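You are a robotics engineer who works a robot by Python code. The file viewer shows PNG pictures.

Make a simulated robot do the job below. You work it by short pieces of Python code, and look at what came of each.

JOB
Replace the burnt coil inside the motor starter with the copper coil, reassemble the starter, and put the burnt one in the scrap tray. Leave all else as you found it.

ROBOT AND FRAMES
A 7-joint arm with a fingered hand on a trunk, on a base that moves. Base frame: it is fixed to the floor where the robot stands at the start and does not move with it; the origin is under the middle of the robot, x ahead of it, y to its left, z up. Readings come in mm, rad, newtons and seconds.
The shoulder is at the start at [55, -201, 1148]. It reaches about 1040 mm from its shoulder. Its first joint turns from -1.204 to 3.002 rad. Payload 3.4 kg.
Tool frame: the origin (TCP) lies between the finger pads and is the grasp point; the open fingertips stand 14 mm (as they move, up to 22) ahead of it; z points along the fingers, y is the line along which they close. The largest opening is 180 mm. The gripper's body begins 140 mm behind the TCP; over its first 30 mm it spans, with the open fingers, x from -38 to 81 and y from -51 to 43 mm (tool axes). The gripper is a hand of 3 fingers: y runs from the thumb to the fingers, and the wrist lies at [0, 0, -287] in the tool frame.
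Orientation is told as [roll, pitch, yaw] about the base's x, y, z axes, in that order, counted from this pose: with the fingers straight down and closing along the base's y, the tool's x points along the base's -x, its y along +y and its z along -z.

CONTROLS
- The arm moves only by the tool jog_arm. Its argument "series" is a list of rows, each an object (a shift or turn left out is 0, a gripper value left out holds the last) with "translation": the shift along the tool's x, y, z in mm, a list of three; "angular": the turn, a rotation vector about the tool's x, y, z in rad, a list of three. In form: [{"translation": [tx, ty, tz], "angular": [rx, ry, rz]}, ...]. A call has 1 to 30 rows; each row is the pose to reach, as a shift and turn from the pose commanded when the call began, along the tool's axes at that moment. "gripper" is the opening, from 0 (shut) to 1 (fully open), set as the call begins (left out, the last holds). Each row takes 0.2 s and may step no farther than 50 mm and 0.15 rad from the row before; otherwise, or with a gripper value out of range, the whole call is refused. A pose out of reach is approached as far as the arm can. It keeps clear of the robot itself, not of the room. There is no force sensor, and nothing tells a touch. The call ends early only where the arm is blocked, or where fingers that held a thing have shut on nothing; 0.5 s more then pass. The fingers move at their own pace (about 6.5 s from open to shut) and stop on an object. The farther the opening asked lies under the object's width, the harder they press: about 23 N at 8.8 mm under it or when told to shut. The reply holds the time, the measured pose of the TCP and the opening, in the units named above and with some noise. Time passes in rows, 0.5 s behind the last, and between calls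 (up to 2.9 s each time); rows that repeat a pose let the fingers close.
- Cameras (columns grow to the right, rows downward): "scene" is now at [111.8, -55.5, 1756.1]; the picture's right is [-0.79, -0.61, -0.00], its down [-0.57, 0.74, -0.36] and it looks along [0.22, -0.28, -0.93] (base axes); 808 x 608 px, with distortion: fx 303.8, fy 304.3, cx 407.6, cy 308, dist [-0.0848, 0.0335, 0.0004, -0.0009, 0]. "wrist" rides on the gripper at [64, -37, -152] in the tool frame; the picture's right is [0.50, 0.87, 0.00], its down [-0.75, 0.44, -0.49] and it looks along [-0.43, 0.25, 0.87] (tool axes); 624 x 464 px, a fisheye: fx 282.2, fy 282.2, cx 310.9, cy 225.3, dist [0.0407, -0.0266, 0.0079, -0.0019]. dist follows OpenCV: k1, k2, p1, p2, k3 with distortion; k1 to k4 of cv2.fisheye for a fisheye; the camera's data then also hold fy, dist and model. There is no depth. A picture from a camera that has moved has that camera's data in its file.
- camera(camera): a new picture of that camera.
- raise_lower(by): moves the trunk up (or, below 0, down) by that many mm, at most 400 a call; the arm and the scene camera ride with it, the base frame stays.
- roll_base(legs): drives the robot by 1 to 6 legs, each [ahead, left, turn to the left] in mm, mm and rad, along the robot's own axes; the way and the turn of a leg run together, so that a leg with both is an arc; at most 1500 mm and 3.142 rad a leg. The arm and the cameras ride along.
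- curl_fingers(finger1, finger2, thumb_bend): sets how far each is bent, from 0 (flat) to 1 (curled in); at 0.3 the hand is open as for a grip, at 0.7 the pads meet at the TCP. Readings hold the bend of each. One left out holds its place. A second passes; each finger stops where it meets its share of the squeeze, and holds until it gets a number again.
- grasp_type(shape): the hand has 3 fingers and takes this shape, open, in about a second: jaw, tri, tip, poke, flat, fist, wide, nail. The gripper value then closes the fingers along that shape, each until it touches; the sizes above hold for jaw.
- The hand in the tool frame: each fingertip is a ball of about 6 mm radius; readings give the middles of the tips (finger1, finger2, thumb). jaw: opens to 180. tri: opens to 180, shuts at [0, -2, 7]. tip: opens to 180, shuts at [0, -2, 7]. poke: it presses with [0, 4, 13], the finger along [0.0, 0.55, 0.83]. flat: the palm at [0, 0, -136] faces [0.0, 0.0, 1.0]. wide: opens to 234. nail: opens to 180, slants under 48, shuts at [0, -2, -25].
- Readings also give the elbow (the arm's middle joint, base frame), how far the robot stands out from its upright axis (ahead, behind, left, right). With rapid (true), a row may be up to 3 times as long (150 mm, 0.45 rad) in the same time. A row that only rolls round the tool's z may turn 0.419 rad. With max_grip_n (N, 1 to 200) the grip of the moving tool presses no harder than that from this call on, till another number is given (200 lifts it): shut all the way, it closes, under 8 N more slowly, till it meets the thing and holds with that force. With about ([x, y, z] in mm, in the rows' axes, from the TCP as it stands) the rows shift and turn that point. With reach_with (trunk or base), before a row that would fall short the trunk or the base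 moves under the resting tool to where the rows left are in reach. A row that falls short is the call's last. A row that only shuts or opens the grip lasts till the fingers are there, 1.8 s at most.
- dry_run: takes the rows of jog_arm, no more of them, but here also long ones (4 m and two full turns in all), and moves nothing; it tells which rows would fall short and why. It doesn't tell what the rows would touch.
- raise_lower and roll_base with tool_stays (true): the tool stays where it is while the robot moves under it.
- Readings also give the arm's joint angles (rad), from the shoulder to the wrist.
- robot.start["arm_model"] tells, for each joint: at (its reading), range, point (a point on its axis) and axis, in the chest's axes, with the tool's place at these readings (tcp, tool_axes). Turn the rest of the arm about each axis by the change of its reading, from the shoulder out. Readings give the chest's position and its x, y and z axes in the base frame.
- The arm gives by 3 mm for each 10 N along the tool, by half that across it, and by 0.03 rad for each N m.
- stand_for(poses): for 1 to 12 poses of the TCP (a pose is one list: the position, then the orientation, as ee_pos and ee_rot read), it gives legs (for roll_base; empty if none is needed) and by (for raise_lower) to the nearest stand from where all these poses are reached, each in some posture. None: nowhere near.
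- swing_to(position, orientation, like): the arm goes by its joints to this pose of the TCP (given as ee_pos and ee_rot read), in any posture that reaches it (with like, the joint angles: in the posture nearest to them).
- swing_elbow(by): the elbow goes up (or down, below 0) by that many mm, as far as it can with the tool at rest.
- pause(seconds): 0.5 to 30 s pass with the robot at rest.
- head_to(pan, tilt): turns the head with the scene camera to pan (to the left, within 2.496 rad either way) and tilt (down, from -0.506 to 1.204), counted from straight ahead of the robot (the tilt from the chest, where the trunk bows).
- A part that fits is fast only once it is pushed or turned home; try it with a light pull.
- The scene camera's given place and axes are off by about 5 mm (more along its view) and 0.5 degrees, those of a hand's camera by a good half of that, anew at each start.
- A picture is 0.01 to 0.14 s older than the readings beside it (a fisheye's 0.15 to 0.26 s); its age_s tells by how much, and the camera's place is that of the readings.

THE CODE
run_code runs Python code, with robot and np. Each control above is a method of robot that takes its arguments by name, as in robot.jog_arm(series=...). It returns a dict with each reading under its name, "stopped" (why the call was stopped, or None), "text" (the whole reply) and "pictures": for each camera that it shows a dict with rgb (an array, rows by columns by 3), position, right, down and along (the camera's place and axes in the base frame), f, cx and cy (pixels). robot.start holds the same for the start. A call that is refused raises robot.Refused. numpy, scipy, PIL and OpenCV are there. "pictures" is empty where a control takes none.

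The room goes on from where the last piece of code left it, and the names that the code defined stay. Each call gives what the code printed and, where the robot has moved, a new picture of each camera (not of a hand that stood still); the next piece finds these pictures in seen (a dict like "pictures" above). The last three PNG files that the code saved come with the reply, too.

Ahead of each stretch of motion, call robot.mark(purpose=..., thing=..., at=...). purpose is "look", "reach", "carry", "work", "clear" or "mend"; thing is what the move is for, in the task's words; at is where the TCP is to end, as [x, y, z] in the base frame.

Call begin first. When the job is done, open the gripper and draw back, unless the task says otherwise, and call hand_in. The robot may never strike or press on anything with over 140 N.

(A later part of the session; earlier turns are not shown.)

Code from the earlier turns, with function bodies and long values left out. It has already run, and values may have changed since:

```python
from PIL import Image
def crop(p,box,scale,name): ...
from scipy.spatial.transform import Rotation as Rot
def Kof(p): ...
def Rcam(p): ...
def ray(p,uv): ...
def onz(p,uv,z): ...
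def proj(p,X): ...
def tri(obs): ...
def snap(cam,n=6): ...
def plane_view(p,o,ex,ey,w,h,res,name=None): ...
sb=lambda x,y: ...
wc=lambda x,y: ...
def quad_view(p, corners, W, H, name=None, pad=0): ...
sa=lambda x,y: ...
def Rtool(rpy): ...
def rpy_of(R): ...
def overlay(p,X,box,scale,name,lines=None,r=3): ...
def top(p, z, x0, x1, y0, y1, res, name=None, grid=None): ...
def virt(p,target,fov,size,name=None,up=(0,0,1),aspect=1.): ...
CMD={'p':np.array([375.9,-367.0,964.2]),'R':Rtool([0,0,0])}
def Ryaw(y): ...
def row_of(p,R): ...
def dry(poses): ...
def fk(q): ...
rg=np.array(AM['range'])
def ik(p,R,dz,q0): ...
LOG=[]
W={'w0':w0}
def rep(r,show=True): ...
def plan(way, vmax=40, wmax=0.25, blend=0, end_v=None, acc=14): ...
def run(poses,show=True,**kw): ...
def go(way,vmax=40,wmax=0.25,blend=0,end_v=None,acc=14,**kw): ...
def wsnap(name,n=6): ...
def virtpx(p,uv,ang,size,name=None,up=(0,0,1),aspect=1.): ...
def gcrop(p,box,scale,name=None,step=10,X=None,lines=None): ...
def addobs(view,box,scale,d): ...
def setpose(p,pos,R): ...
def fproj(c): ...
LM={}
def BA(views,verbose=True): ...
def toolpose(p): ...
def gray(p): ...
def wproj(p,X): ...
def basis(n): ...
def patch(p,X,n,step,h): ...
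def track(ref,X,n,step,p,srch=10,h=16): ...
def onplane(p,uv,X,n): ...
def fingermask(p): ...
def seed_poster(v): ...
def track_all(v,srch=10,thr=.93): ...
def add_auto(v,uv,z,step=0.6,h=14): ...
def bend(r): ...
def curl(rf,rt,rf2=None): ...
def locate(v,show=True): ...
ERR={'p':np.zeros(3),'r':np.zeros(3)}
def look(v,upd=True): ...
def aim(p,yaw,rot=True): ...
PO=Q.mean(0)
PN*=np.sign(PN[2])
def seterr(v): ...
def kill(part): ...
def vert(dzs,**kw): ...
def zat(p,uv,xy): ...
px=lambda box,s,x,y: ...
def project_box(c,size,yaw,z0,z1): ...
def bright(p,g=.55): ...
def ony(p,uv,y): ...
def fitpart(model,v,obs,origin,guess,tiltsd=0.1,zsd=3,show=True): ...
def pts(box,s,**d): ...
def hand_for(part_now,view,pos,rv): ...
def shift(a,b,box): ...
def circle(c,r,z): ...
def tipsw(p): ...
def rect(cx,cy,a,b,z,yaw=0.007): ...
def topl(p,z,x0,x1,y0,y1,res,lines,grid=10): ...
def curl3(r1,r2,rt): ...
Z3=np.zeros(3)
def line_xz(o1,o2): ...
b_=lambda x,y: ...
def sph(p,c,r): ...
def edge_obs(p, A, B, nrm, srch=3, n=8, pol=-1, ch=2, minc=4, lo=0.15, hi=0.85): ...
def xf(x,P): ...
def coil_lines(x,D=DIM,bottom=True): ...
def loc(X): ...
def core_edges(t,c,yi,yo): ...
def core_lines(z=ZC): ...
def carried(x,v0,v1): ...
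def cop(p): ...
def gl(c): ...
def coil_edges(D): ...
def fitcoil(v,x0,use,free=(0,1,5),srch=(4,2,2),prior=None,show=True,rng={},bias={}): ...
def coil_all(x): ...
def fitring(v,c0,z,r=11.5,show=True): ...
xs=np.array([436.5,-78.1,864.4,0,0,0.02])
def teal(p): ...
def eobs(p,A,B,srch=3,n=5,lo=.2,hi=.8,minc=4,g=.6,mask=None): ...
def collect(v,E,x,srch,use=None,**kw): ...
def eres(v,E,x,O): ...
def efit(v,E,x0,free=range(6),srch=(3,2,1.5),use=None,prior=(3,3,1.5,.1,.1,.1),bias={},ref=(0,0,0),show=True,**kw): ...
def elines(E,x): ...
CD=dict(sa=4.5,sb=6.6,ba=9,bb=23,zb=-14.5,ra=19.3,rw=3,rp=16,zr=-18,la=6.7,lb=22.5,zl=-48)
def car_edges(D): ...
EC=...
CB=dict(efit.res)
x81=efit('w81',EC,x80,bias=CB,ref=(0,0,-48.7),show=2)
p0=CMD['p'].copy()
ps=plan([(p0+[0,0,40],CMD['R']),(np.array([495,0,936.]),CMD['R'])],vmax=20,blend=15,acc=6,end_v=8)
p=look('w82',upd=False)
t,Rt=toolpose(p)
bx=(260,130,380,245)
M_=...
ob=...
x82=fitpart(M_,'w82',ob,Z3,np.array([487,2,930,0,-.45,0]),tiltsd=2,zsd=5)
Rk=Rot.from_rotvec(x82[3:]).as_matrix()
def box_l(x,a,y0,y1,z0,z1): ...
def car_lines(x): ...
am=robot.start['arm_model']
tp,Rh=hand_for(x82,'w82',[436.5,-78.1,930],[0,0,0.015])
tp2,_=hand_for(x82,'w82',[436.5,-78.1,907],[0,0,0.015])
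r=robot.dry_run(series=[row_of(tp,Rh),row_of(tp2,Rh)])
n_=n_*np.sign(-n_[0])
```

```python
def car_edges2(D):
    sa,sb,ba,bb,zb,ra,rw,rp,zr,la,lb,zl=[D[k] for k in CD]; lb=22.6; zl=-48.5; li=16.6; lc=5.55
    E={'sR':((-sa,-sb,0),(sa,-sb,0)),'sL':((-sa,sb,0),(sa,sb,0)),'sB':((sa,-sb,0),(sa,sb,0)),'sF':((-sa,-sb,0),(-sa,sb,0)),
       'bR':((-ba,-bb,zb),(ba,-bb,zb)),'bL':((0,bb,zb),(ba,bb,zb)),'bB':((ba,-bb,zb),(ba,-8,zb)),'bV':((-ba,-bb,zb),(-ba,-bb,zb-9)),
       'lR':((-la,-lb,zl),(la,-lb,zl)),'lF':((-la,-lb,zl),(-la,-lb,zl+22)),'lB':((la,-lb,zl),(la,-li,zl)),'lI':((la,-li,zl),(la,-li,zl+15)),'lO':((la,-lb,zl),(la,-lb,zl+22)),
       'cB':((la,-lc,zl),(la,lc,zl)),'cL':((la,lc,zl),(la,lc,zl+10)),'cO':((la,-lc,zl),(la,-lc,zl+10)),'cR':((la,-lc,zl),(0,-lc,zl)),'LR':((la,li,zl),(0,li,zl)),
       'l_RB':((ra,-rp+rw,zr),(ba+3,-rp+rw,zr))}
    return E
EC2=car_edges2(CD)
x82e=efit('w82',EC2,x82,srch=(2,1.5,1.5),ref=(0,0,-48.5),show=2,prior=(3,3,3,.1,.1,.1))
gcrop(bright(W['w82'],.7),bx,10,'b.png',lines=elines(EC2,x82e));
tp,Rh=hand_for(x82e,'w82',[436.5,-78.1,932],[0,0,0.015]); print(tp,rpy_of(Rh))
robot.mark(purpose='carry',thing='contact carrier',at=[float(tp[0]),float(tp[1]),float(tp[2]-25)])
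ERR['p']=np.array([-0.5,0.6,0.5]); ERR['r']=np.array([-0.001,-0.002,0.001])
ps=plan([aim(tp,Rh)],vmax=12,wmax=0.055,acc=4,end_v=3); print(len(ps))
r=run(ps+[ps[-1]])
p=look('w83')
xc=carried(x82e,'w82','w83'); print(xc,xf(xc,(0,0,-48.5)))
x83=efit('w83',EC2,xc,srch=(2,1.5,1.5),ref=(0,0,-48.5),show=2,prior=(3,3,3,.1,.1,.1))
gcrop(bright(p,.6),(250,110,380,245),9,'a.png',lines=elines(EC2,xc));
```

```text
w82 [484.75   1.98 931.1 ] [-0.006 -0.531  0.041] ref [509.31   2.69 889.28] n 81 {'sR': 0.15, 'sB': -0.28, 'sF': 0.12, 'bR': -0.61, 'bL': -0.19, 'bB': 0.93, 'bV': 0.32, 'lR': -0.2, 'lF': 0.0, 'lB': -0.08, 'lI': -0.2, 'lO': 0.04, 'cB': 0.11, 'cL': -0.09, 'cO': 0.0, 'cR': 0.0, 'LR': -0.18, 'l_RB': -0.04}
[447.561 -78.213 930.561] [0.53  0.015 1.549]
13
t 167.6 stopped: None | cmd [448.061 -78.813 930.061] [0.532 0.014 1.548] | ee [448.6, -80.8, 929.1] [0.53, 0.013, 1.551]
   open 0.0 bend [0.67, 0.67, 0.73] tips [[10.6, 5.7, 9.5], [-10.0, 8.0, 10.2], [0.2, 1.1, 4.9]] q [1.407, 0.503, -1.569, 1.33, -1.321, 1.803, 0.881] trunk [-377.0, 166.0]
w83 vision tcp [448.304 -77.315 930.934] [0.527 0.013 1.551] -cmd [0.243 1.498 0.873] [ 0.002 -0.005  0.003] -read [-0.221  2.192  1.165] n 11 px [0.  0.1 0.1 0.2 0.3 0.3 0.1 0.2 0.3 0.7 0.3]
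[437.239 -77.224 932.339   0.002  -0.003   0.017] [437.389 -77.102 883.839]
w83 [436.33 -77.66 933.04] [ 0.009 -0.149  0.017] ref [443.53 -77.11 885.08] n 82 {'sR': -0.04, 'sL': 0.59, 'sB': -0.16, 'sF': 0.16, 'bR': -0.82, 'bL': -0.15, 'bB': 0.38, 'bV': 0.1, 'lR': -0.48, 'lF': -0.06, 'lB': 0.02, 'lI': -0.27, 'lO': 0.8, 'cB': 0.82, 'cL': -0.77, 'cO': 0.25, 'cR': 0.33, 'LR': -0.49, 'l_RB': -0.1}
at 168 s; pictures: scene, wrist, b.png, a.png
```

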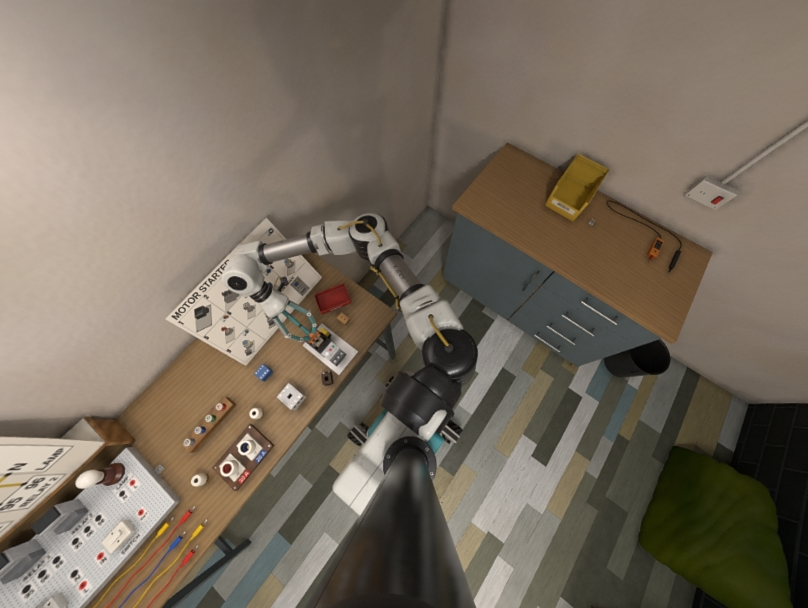

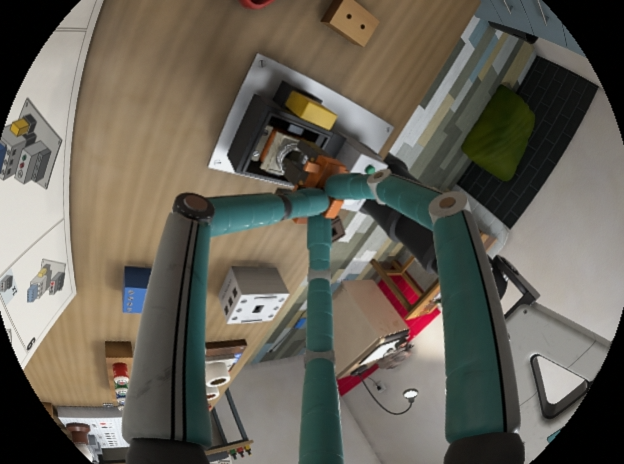

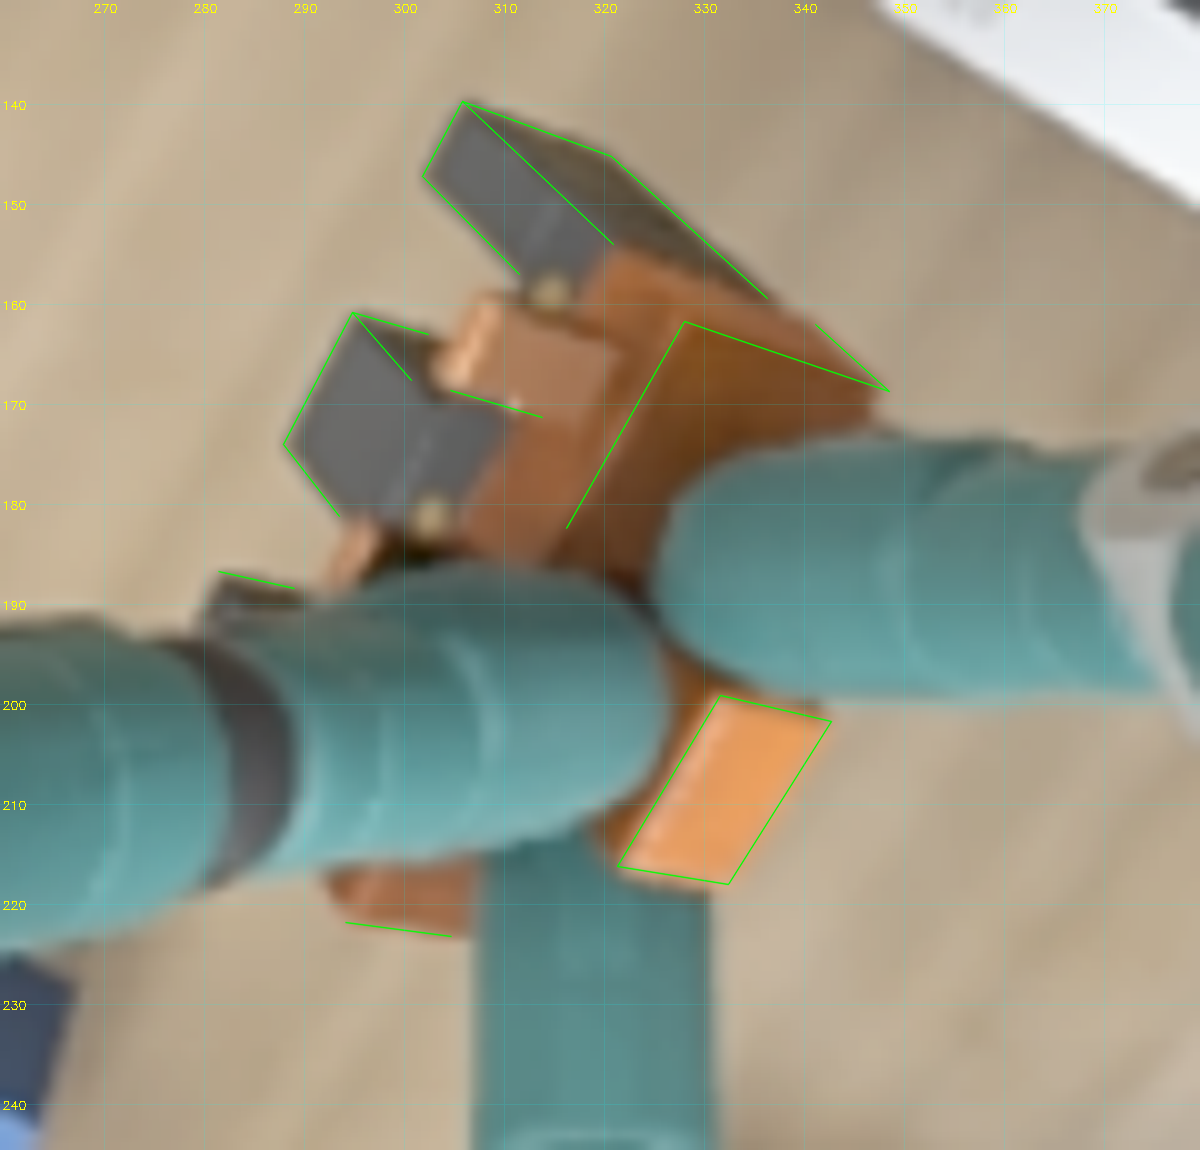

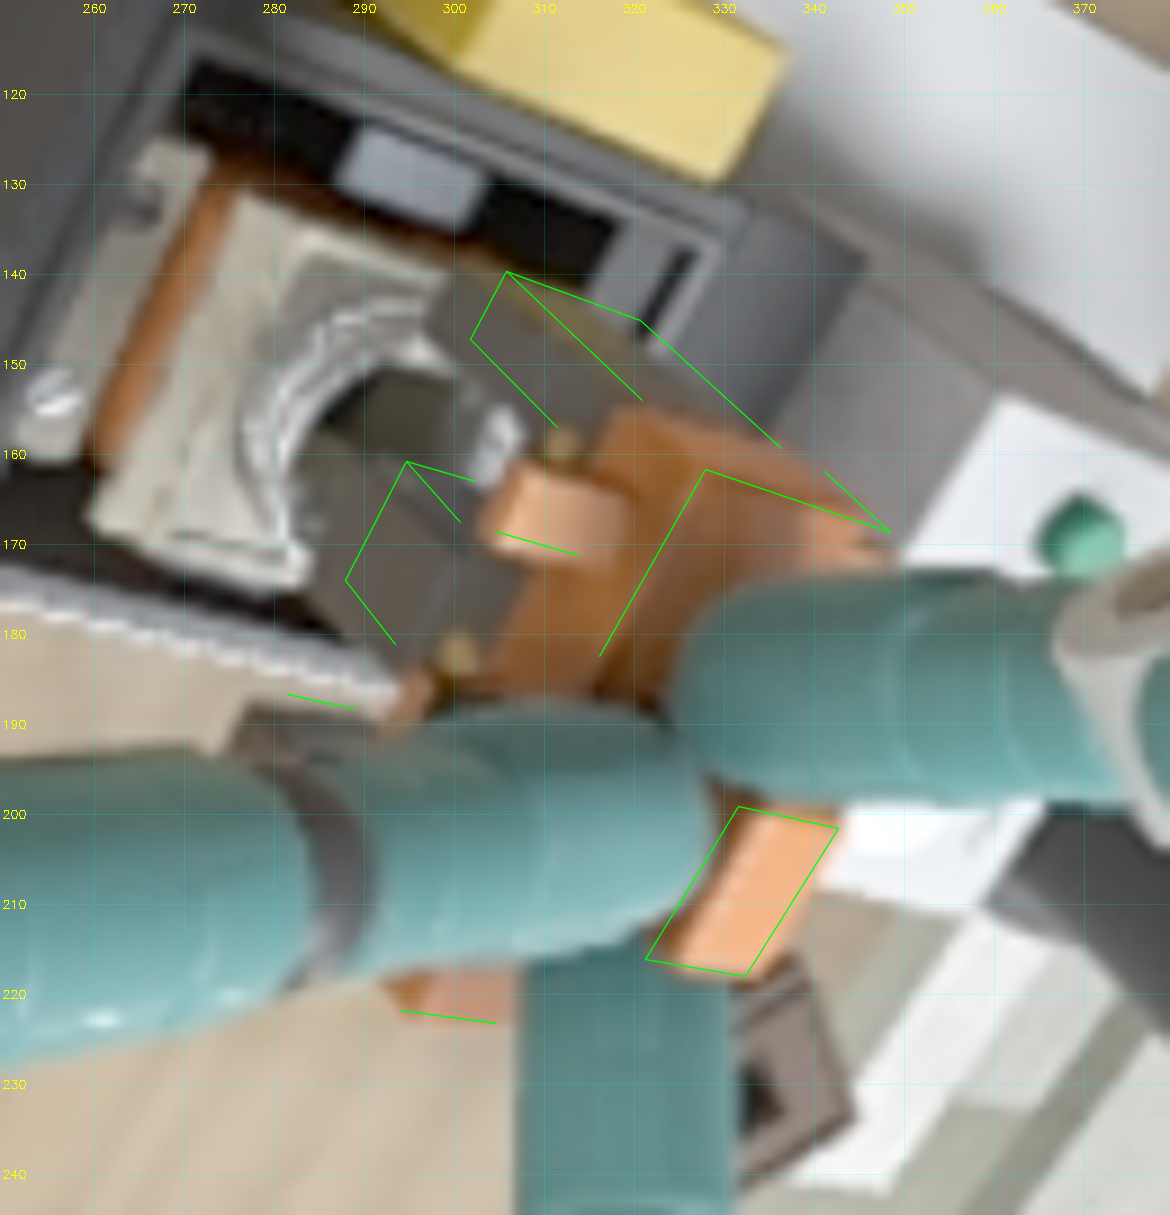

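```python
W['w83']['rgb']=snap('wrist',16)['rgb']; p=W['w83']
efit('w82',EC2,x82e,srch=(1.5,),ref=(0,0,-48.5),prior=(3,3,3,.1,.1,.1)); CB2=dict(efit.res)
b83=(250,110,380,245)
ob=pts(b83,9,stBR=(765,815),stFL=(745,982),stBL=(668,970),lBR=(458,268),lBi=(422,332),cBL=(297,598),lL=(245,703))
x83=fitpart(M_,'w83',ob,Z3,x83,tiltsd=2,zsd=1)
x83=efit('w83',EC2,x83,srch=(1.5,1.5,1.2),ref=(0,0,-48.5),show=2,prior=(3,3,3,.1,.1,.1),bias=CB2,minc=2.5)
print('tips in carrier frame',(tipsw(p)-x83[:3])@Rot.from_rotvec(x83[3:]).as_matrix())
a=gcrop(bright(p,.6),(265,128,355,228),9,lines=elines(EC2,x83)+coil_lines(xs,bottom=False)); b=gcrop(bright(p,.6),(265,128,355,228),9)
Image.fromarray(np.hstack([a,b])).save('a.png')
```

```text
w82 [484.7    2.03 930.99] [-0.007 -0.532  0.041] ref [509.32   2.71 889.2 ] n 81 0.11
w83 pos [436.316 -77.444 933.11 ] rot [ 0.026 -0.124  0.009] sd [0.743 0.402 0.714 0.006 0.009 0.012] res [0.6 1.4 0.2 0.2 0.8 1.  0.6]
w83 [436.73 -77.93 933.45] [ 0.01  -0.139  0.026] ref [443.43 -77.25 885.42] n 84 {'sR': 0.03, 'sL': 0.55, 'sB': 0.22, 'sF': 0.01, 'bR': -0.01, 'bL': -0.22, 'bB': -0.28, 'bV': 0.12, 'lR': -0.11, 'lF': -0.31, 'lB': -0.01, 'lI': -0.11, 'lO': 0.39, 'cB': 0.39, 'cL': -0.79, 'cO': 0.16, 'cR': 0.31, 'LR': -0.17, 'l_RB': -0.04}
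tips in carrier frame [[  0.098 -11.414  -6.506]
 [ -1.105  12.247  -6.326]
 [  9.093   0.058  -7.661]]
at 168 s; pictures: a.png
```

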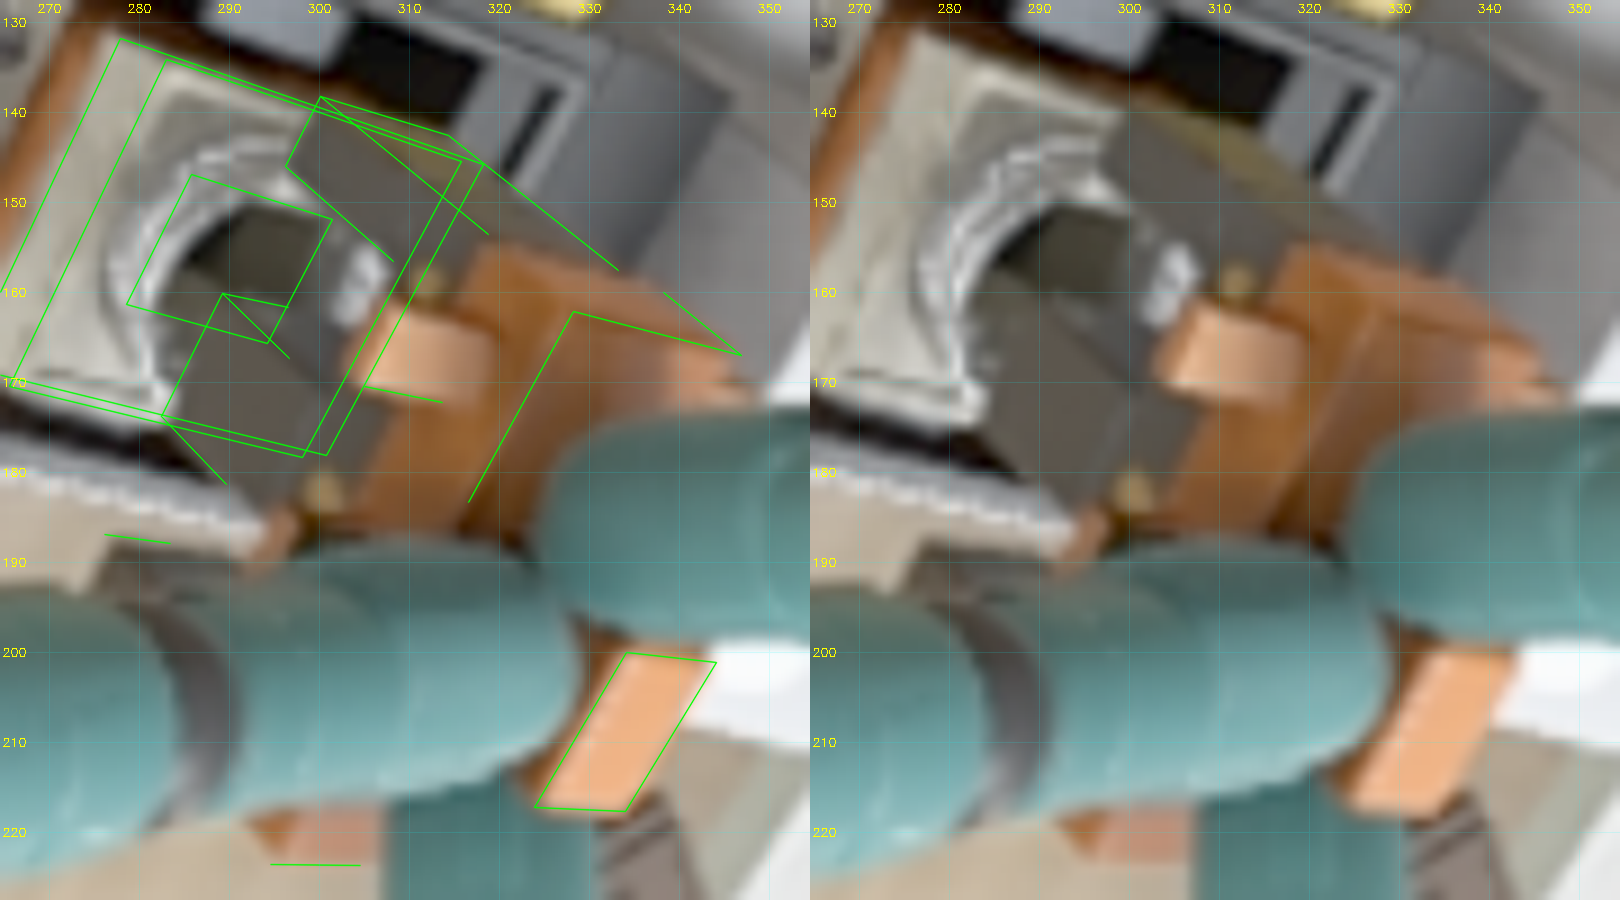

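```python
tp,Rh=hand_for(x83,'w83',[436.5,-78.1,928.5],[0,0,0.015]); print(tp,rpy_of(Rh))
ERR['p']=np.array([-0.2,0.0,-0.3]); ERR['r']=np.array([0.0,-0.003,0.002])
a_=aim(tp,Rh)
print(robot.dry_run(series=[row_of(*a_),row_of(a_[0]-[0,0,24],a_[1])])['text'])
ps=plan([a_],vmax=5,wmax=0.04,acc=3,end_v=2); print(len(ps))
r=run(ps+[ps[-1]]*3)
wsnap('w84'); p=look('w84'); p['rgb']=snap('wrist',16)['rgb']
xc=carried(x83,'w83','w84'); print(xc,xf(xc,(0,0,-48.5)))
x84=efit('w84',EC2,xc,srch=(1.5,1.5,1.2),ref=(0,0,-48.5),show=2,prior=(3,3,3,.1,.1,.1),bias=CB2,minc=2.5)
a=gcrop(bright(p,.6),(255,118,355,228),8,lines=elines(EC2,xc)+coil_lines(xs,bottom=False)); b=gcrop(bright(p,.6),(255,118,355,228),8)
Image.fromarray(np.hstack([a,b])).save('a.png')
```

```text
[447.616 -77.66  924.399] [0.665 0.029 1.542]
every row is in reach
fingertips at the last pose, as now bent (base frame): [[437.0, -88.0, 898.0], [436.0, -67.0, 899.0], [444.0, -78.0, 899.0]]
6
t 169.4 stopped: None | cmd [447.816 -77.66  924.699] [0.668 0.029 1.54 ] | ee [447.0, -77.8, 927.0] [0.666, 0.03, 1.54]
   open 0.0 bend [0.67, 0.67, 0.73] tips [[10.6, 5.7, 9.5], [-10.0, 8.0, 10.2], [-0.1, 1.4, 4.0]] q [1.454, 0.435, -1.726, 1.178, -1.162, 1.819, 0.799] trunk [-377.0, 166.0]
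w84 vision tcp [447.862 -77.094 925.458] [0.664 0.03  1.541] -cmd [0.045 0.566 0.759] [-0.001 -0.004  0.001] -read [ 0.592  0.194 -1.113] n 8 px [0.2 0.1 0.2 0.3 0.3 0.1 0.7 0.2]
[436.74  -77.517 929.548  -0.001  -0.001   0.014] [436.791 -77.553 881.048]
w84 [436.43 -77.43 929.54] [ 0.002 -0.024  0.004] ref [437.59 -77.36 881.05] n 72 {'sR': -0.09, 'sL': 0.5, 'sB': 0.04, 'bR': 1.2, 'bL': -0.39, 'bB': -0.68, 'bV': -0.01, 'lR': -0.02, 'lF': 0.31, 'lB': 0.19, 'lI': 0.1, 'lO': 0.3, 'cB': -0.35, 'cL': -0.19, 'cO': 1.11, 'cR': 0.01, 'LR': -0.2, 'l_RB': -0.11}
at 169 s; pictures: scene, wrist, a.png
```

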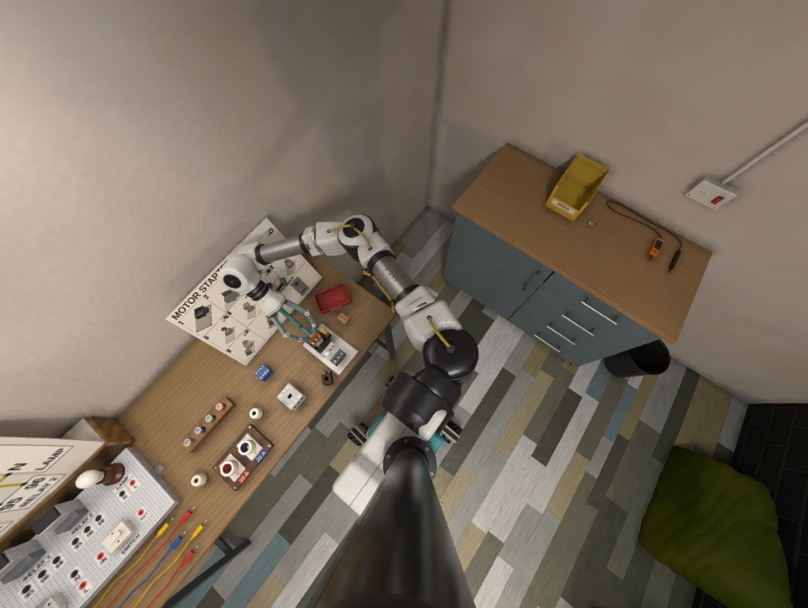

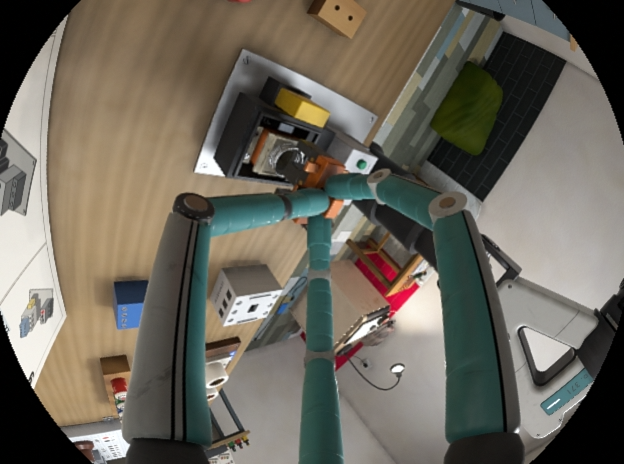

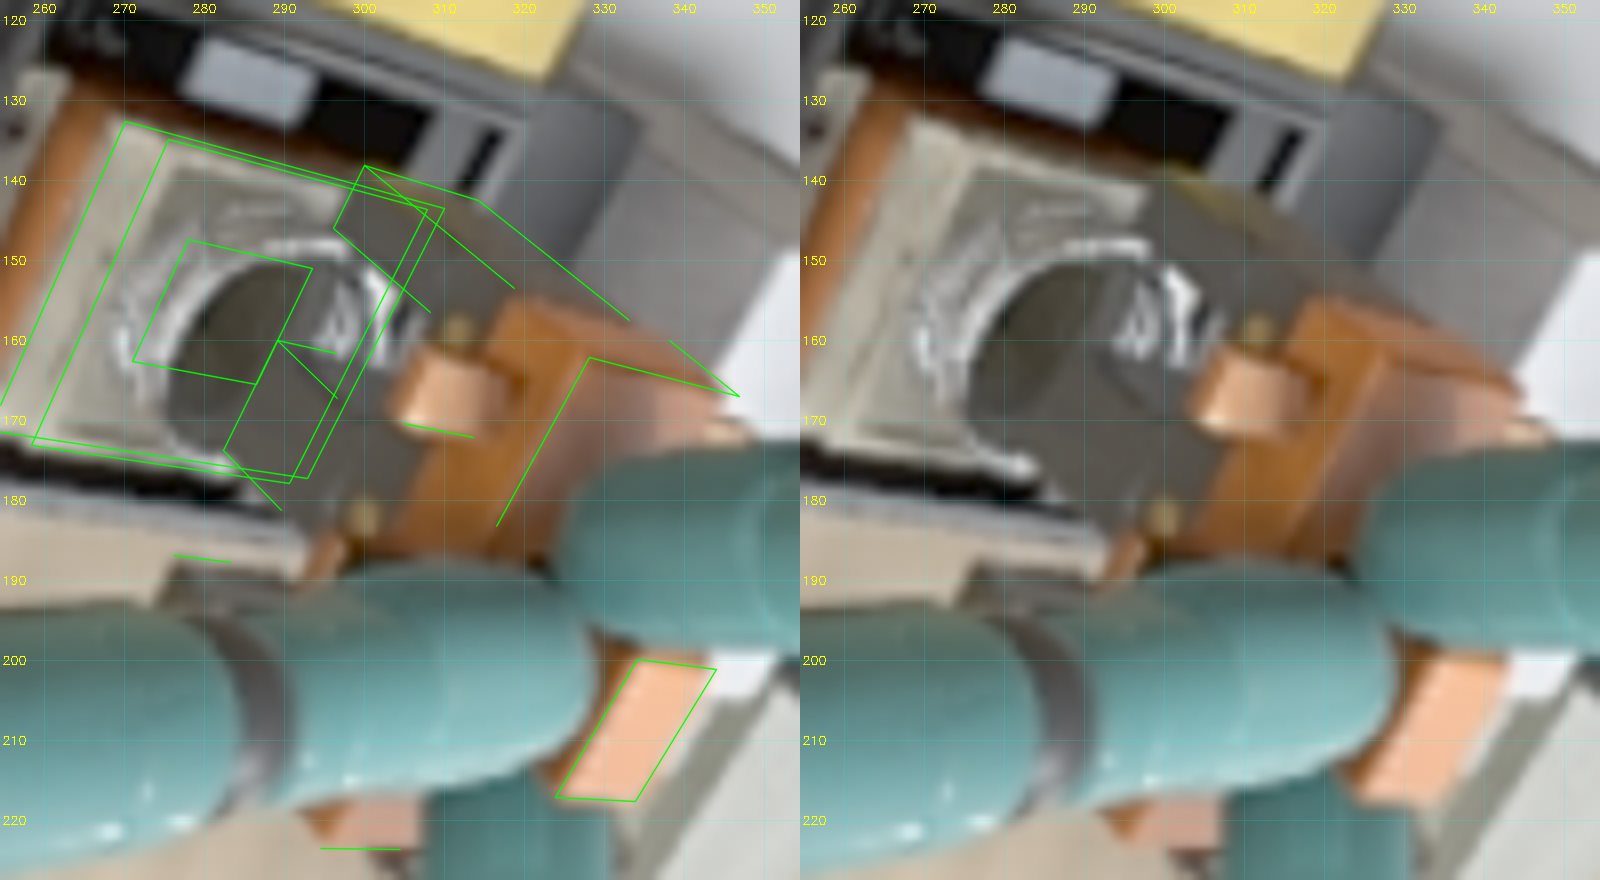

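```python
p0=CMD['p'].copy()
r=run([(p0+[-0.7,-0.65,d],CMD['R']) for d in(-1.5,-4.5,-8,-11,-13,-13,-13,-13)])
p=look('w85'); p['rgb']=snap('wrist',16)['rgb']
xc=carried(x83,'w83','w85'); print(xc,xf(xc,(0,0,-48.5)))
x85=efit('w85',EC2,carried(x84,'w84','w85'),srch=(1.5,1.5,1.2),ref=(0,0,-48.5),show=2,prior=(3,3,3,.1,.1,.1),bias=CB2,minc=2.5)
for b_ in[(306,154,318,164),(295,177,305,187),(322,200,345,220)]: print(shift('w84','w85',b_))
a=gcrop(bright(p,.6),(255,118,355,228),8,lines=elines(EC2,x85)+coil_lines(xs,bottom=False)+core_lines()[4:8]); b=gcrop(bright(p,.6),(255,118,355,228),8)
Image.fromarray(np.hstack([a,b])).save('a.png')
```

```text
t 171.1 stopped: None | cmd [447.116 -78.31  911.699] [0.668 0.029 1.54 ] | ee [447.3, -78.2, 913.2] [0.664, 0.032, 1.544]
   open 0.0 bend [0.67, 0.67, 0.73] tips [[10.6, 5.7, 9.5], [-10.0, 8.0, 10.2], [-0.1, 1.4, 4.0]] q [1.438, 0.431, -1.733, 1.168, -1.173, 1.805, 0.791] trunk [-377.0, 166.0]
w85 vision tcp [446.932 -77.08  912.95 ] [0.666 0.03  1.542] -cmd [-0.184  1.23   1.251] [-0.001 -0.002  0.002] -read [-0.151  0.588 -0.237] n 7 px [0.2 0.1 0.2 0.1 0.1 0.5 0.5]
[435.818 -77.513 917.058  -0.001   0.001   0.015] [435.788 -77.567 868.558]
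w85 [435.44 -77.35 916.82] [-0.008 -0.03   0.021] ref [436.89 -77.69 868.34] n 69 {'sR': 0.02, 'sL': 0.78, 'sB': 0.22, 'sF': 0.02, 'bR': 1.38, 'bL': -0.06, 'bB': -0.58, 'bV': -0.25, 'lR': 0.13, 'lF': -0.05, 'lB': 0.19, 'lI': -0.42, 'lO': -0.41, 'cB': -0.84, 'cL': -0.26, 'cO': 0.96, 'cR': 0.76, 'LR': 0.25, 'l_RB': 0.14}
(array([0.39, 0.39]), 0.822)
(array([ 0.01, -0.15]), 0.917)
(array([0.04, 0.38]), 0.839)
at 171 s; pictures: scene, wrist, a.png
```

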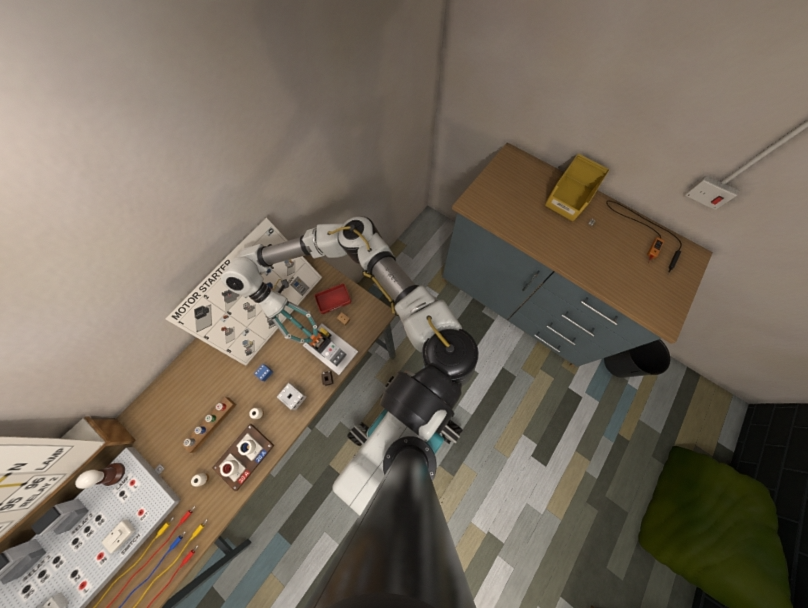

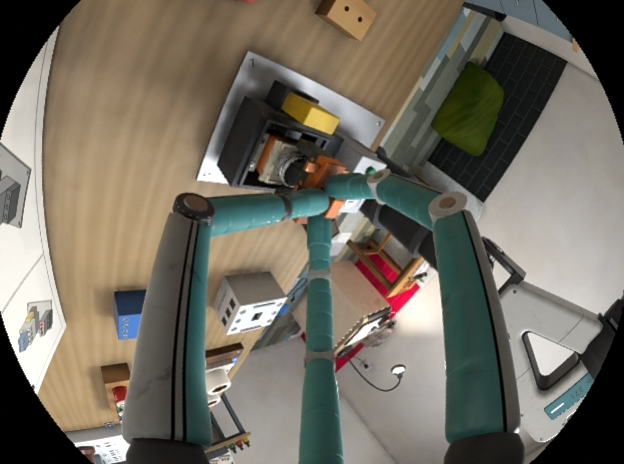

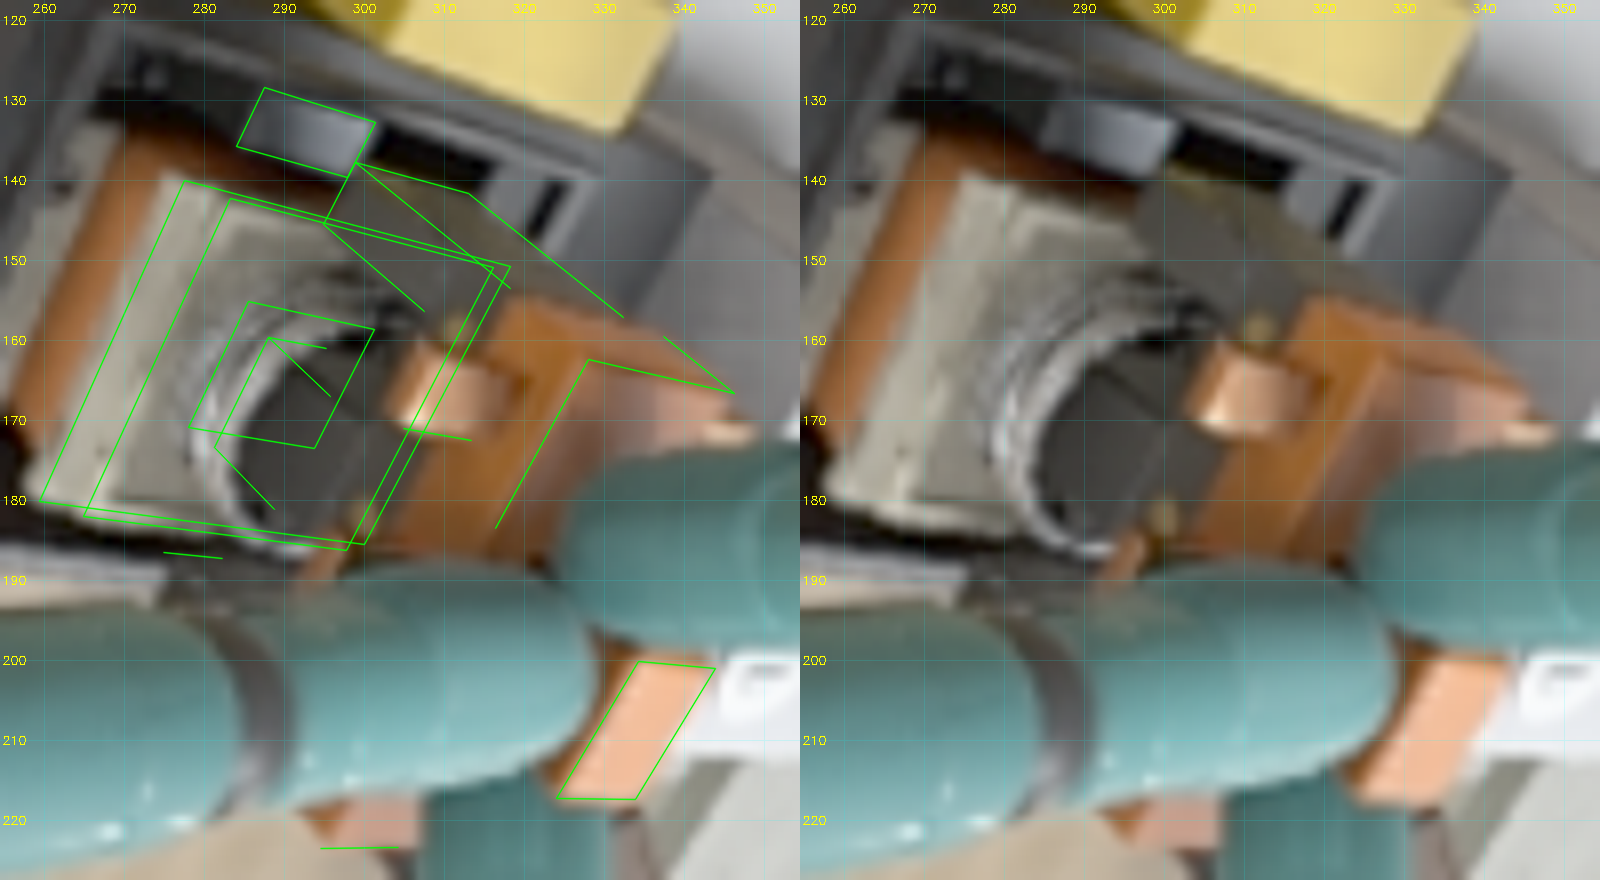

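```python
p0=CMD['p'].copy()
r=run([(p0+[0.2,-0.5,d],CMD['R']) for d in(-0.7,-2,-3.5,-5,-6.3,-6.3,-6.3,-6.3)])
p=look('w86',upd=False); p['rgb']=snap('wrist',16)['rgb']
xc=carried(x84,'w84','w86'); print(xc,xf(xc,(0,0,-48.5)))
for b_ in[(306,154,318,164),(295,177,305,187),(322,200,345,220),(302,160,330,175)]: print(shift('w85','w86',b_))
a=gcrop(bright(p,.6),(255,118,355,228),8,lines=elines(EC2,xc)+coil_lines(xs,bottom=False)+core_lines()[4:8]); b=gcrop(bright(p,.6),(255,118,355,228),8)
Image.fromarray(np.hstack([a,b])).save('a.png')
```

```text
t 172.8 stopped: None | cmd [447.316 -78.81  905.399] [0.668 0.029 1.54 ] | ee [447.2, -78.5, 906.1] [0.664, 0.029, 1.542]
   open 0.0 bend [0.67, 0.67, 0.73] tips [[11.0, 4.5, 9.9], [-11.4, 6.6, 10.3], [-0.1, 1.4, 4.0]] q [1.429, 0.429, -1.735, 1.159, -1.18, 1.798, 0.78] trunk [-377.0, 166.0]
w86 vision tcp [447.182 -78.683 905.947] [0.664 0.03  1.54 ] -cmd [-0.134  0.127  0.548] [-0.001 -0.004  0.   ] -read [ 0.05   0.085 -0.484] n 8 px [0.2 0.2 0.2 0.2 0.1 0.1 0.6 0.3]
[435.746 -79.018 910.028   0.002  -0.024   0.003] [436.907 -78.932 861.542]
(array([0.14, 0.13]), 0.941)
(array([0.12, 0.14]), 0.928)
(array([0.06, 0.8 ]), 0.823)
(array([0.45, 0.01]), 0.978)
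at 173 s; pictures: scene, wrist, a.png
```

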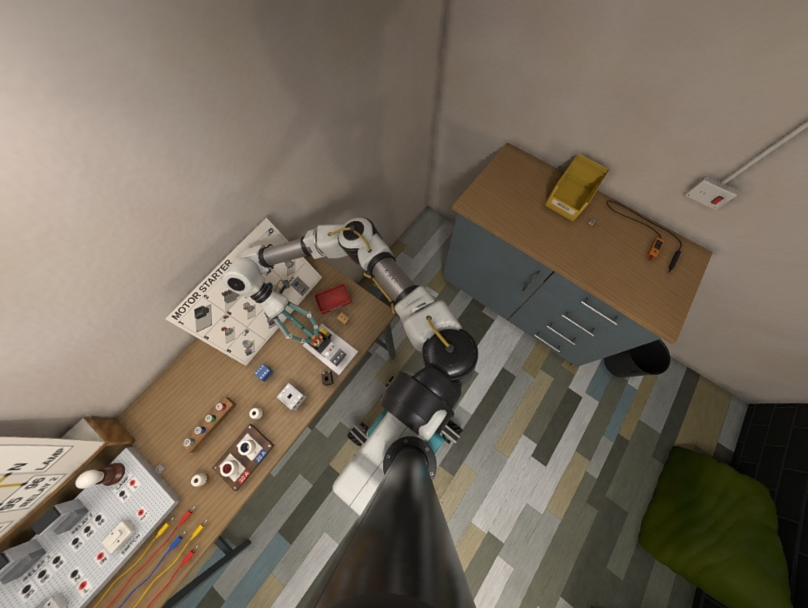

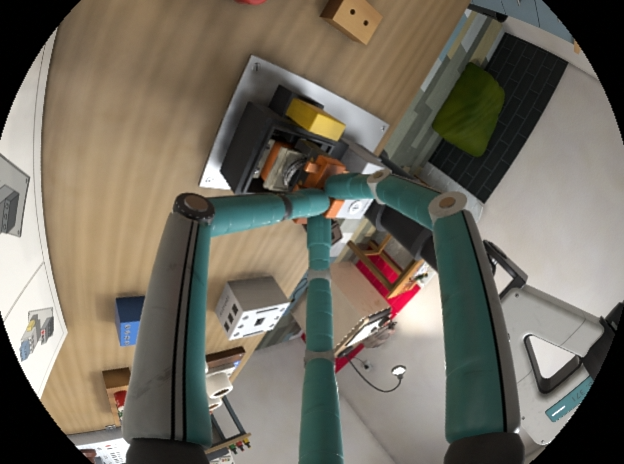

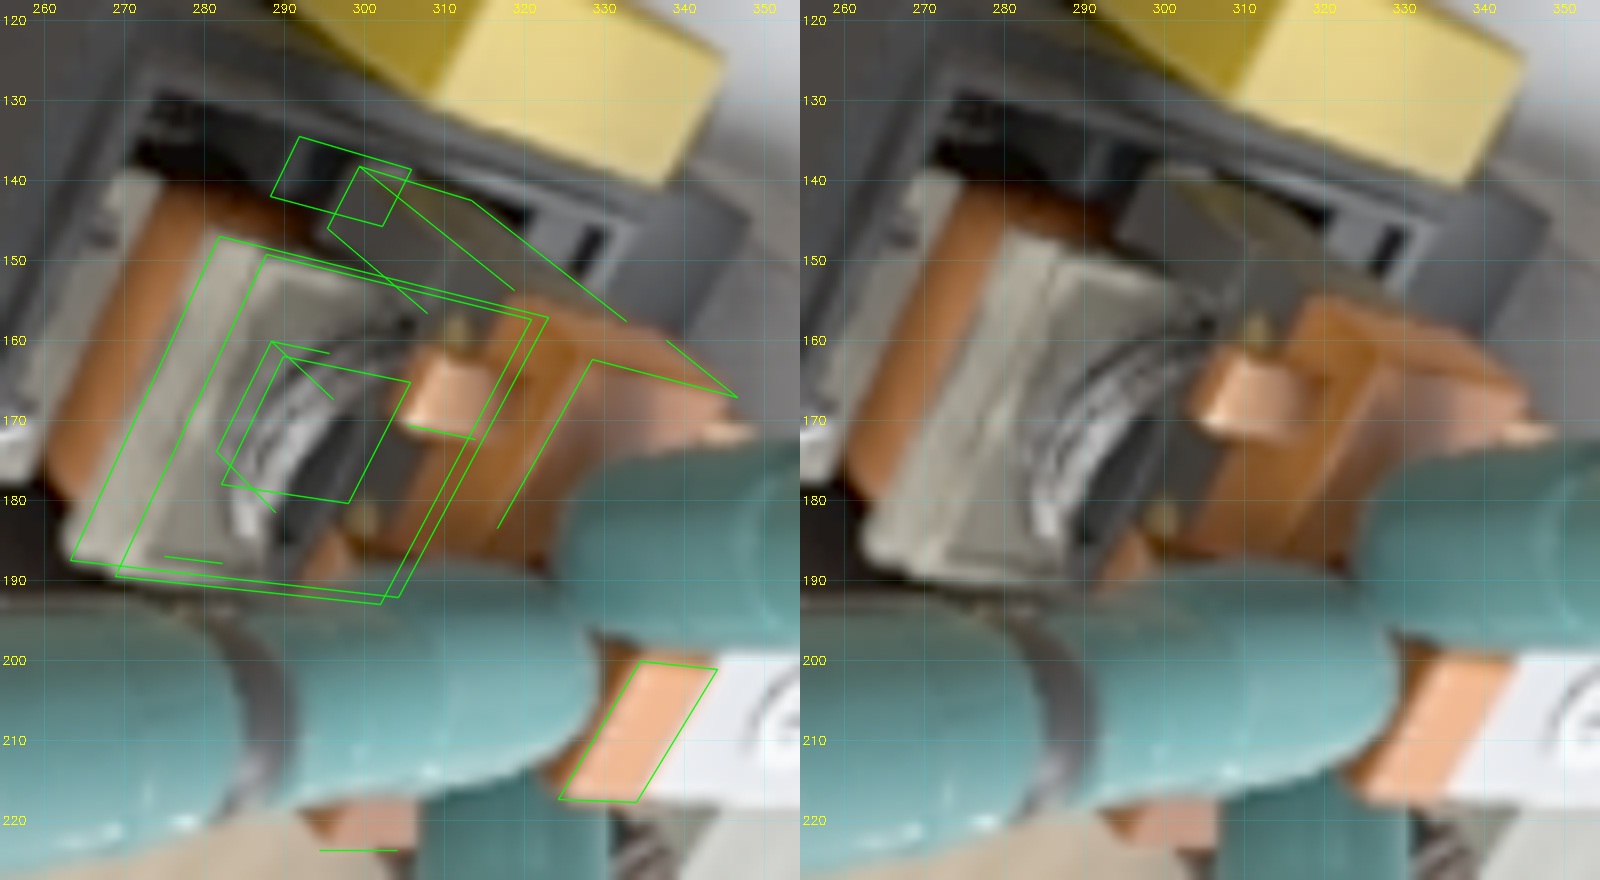

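```python
p0=CMD['p'].copy()
r=run([(p0+[0.3,0.6,d],CMD['R']) for d in(-1.2,-2.5,-3.5,-3.5,-3.5,-3.5)])
p=look('w87',upd=False); p['rgb']=snap('wrist',16)['rgb']
xc=carried(x84,'w84','w87'); print(xc,xf(xc,(0,0,-48.5)))
for b_ in[(306,154,318,164),(295,177,305,187),(322,200,345,220),(302,160,330,175)]: print(shift('w86','w87',b_))
a=gcrop(bright(p,.6),(255,118,355,228),8,lines=elines(EC2,xc)+coil_lines(xs,bottom=False)+core_lines()[4:8]); b=gcrop(bright(p,.6),(255,118,355,228),8,lines=elines(EC2,np.array([436.4,-78,907.2,0,0,.012])))
Image.fromarray(np.hstack([a,b])).save('a.png')
```

```text
t 174.1 stopped: None | cmd [447.616 -78.21  901.899] [0.668 0.029 1.54 ] | ee [447.1, -77.6, 904.4] [0.668, 0.031, 1.541]
   open 0.0 bend [0.67, 0.67, 0.73] tips [[10.7, 6.0, 9.8], [-11.1, 8.0, 9.4], [-0.2, 1.5, 3.8]] q [1.426, 0.422, -1.737, 1.152, -1.18, 1.799, 0.778] trunk [-377.0, 166.0]
w87 vision tcp [447.447 -77.252 904.514] [0.666 0.032 1.542] -cmd [-0.169  0.958  2.615] [-0.003 -0.002  0.002] -read [ 0.402  0.903 -0.41 ] n 9 px [0.2 0.3 0.2 0.2 1.4 0.1 0.1 0.3 0.5]
[436.019 -77.593 908.617  -0.     -0.022   0.004] [437.088 -77.606 860.129]
(array([ 1.46, -0.03]), 0.962)
(array([ 0.9, -0. ]), 0.878)
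(array([0.7 , 0.33]), 0.98)
(array([1.29, 0.17]), 0.981)
at 174 s; pictures: scene, wrist, a.png
```

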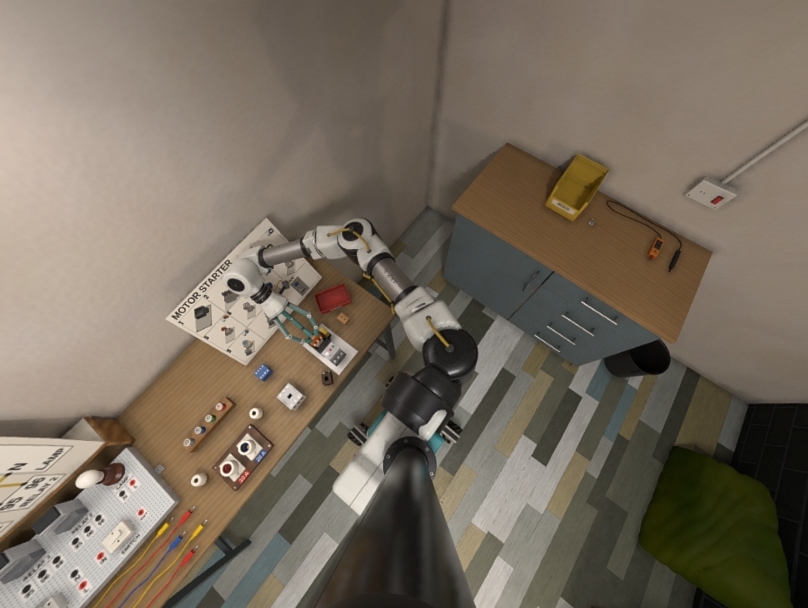

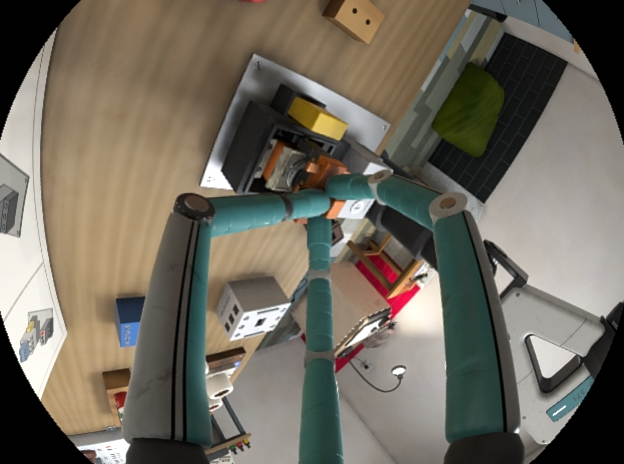

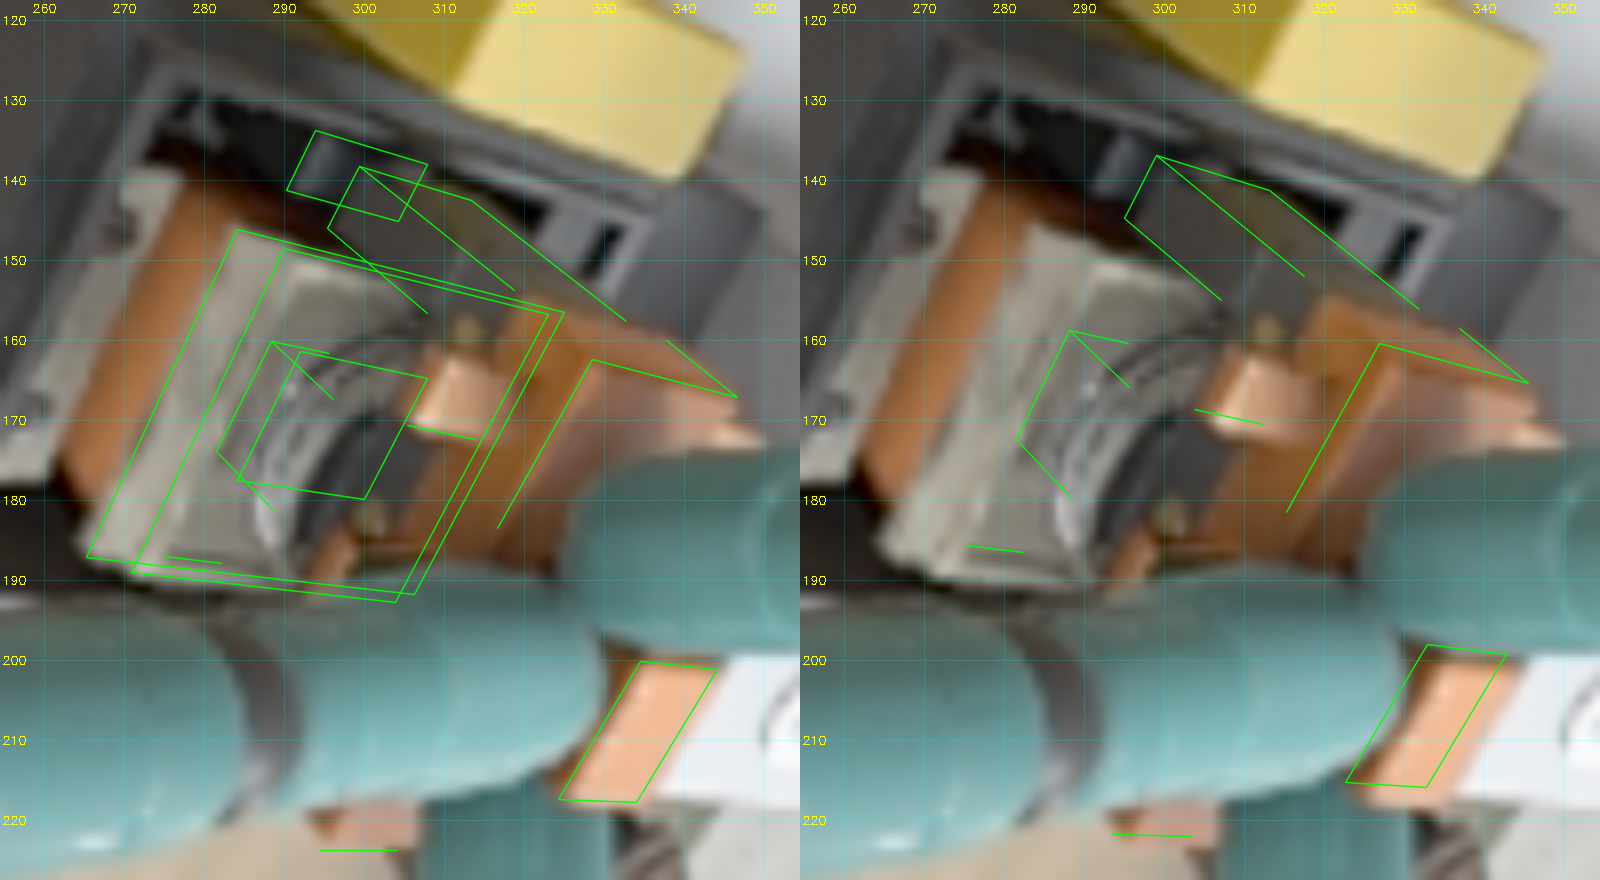

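```python
robot.mark(purpose='clear',thing='contact carrier',at=[452,-78,935])
p0=CMD['p'].copy()
r=run([(p0+[0.8,-0.3,2.2],CMD['R'])])
r=rep(robot.curl_fingers(finger1=bend(20),finger2=bend(20),thumb_bend=0.728))
p=look('w88',upd=False)
a=gcrop(bright(p,.6),(255,118,355,228),8); b=gcrop(bright(p,.6),(255,118,355,228),8,lines=elines(EC2,np.array([436.4,-78,907.2,0,0,.012])))
Image.fromarray(np.hstack([a,b])).save('a.png'); print(tipsw(p))
```

```text
t 174.7 stopped: None | cmd [448.416 -78.51  904.099] [0.668 0.029 1.54 ] | ee [447.6, -77.7, 904.6] [0.668, 0.031, 1.541]
   open 0.0 bend [0.67, 0.67, 0.73] tips [[10.7, 6.0, 9.8], [-11.1, 7.4, 10.7], [-0.3, 1.5, 4.1]] q [1.428, 0.422, -1.737, 1.15, -1.18, 1.799, 0.778] trunk [-377.0, 166.0]
t 176.1 stopped: None | cmd [448.416 -78.51  904.099] [0.668 0.029 1.54 ] | ee [449.0, -77.8, 904.2] [0.665, 0.029, 1.541]
   open 4.9 bend [0.64, 0.64, 0.72] tips [[17.2, 9.2, 9.4], [-16.0, 10.9, 9.1], [-1.0, -1.2, 4.9]] q [1.428, 0.424, -1.737, 1.15, -1.182, 1.799, 0.777] trunk [-377.0, 166.0]
w88 vision tcp [448.6   -77.417 904.663] [0.665 0.03  1.541] -cmd [0.184 1.093 0.564] [-0.001 -0.003  0.001] -read [ 0.243 -0.388  0.038] n 9 px [0.2 0.2 0.2 0.1 1.3 0.1 0.1 0.4 0.5]
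[[434.85  -95.703 904.703]
 [434.792 -59.492 904.892]
 [448.421 -76.563 899.648]]
at 176 s; pictures: scene, wrist, a.png
```

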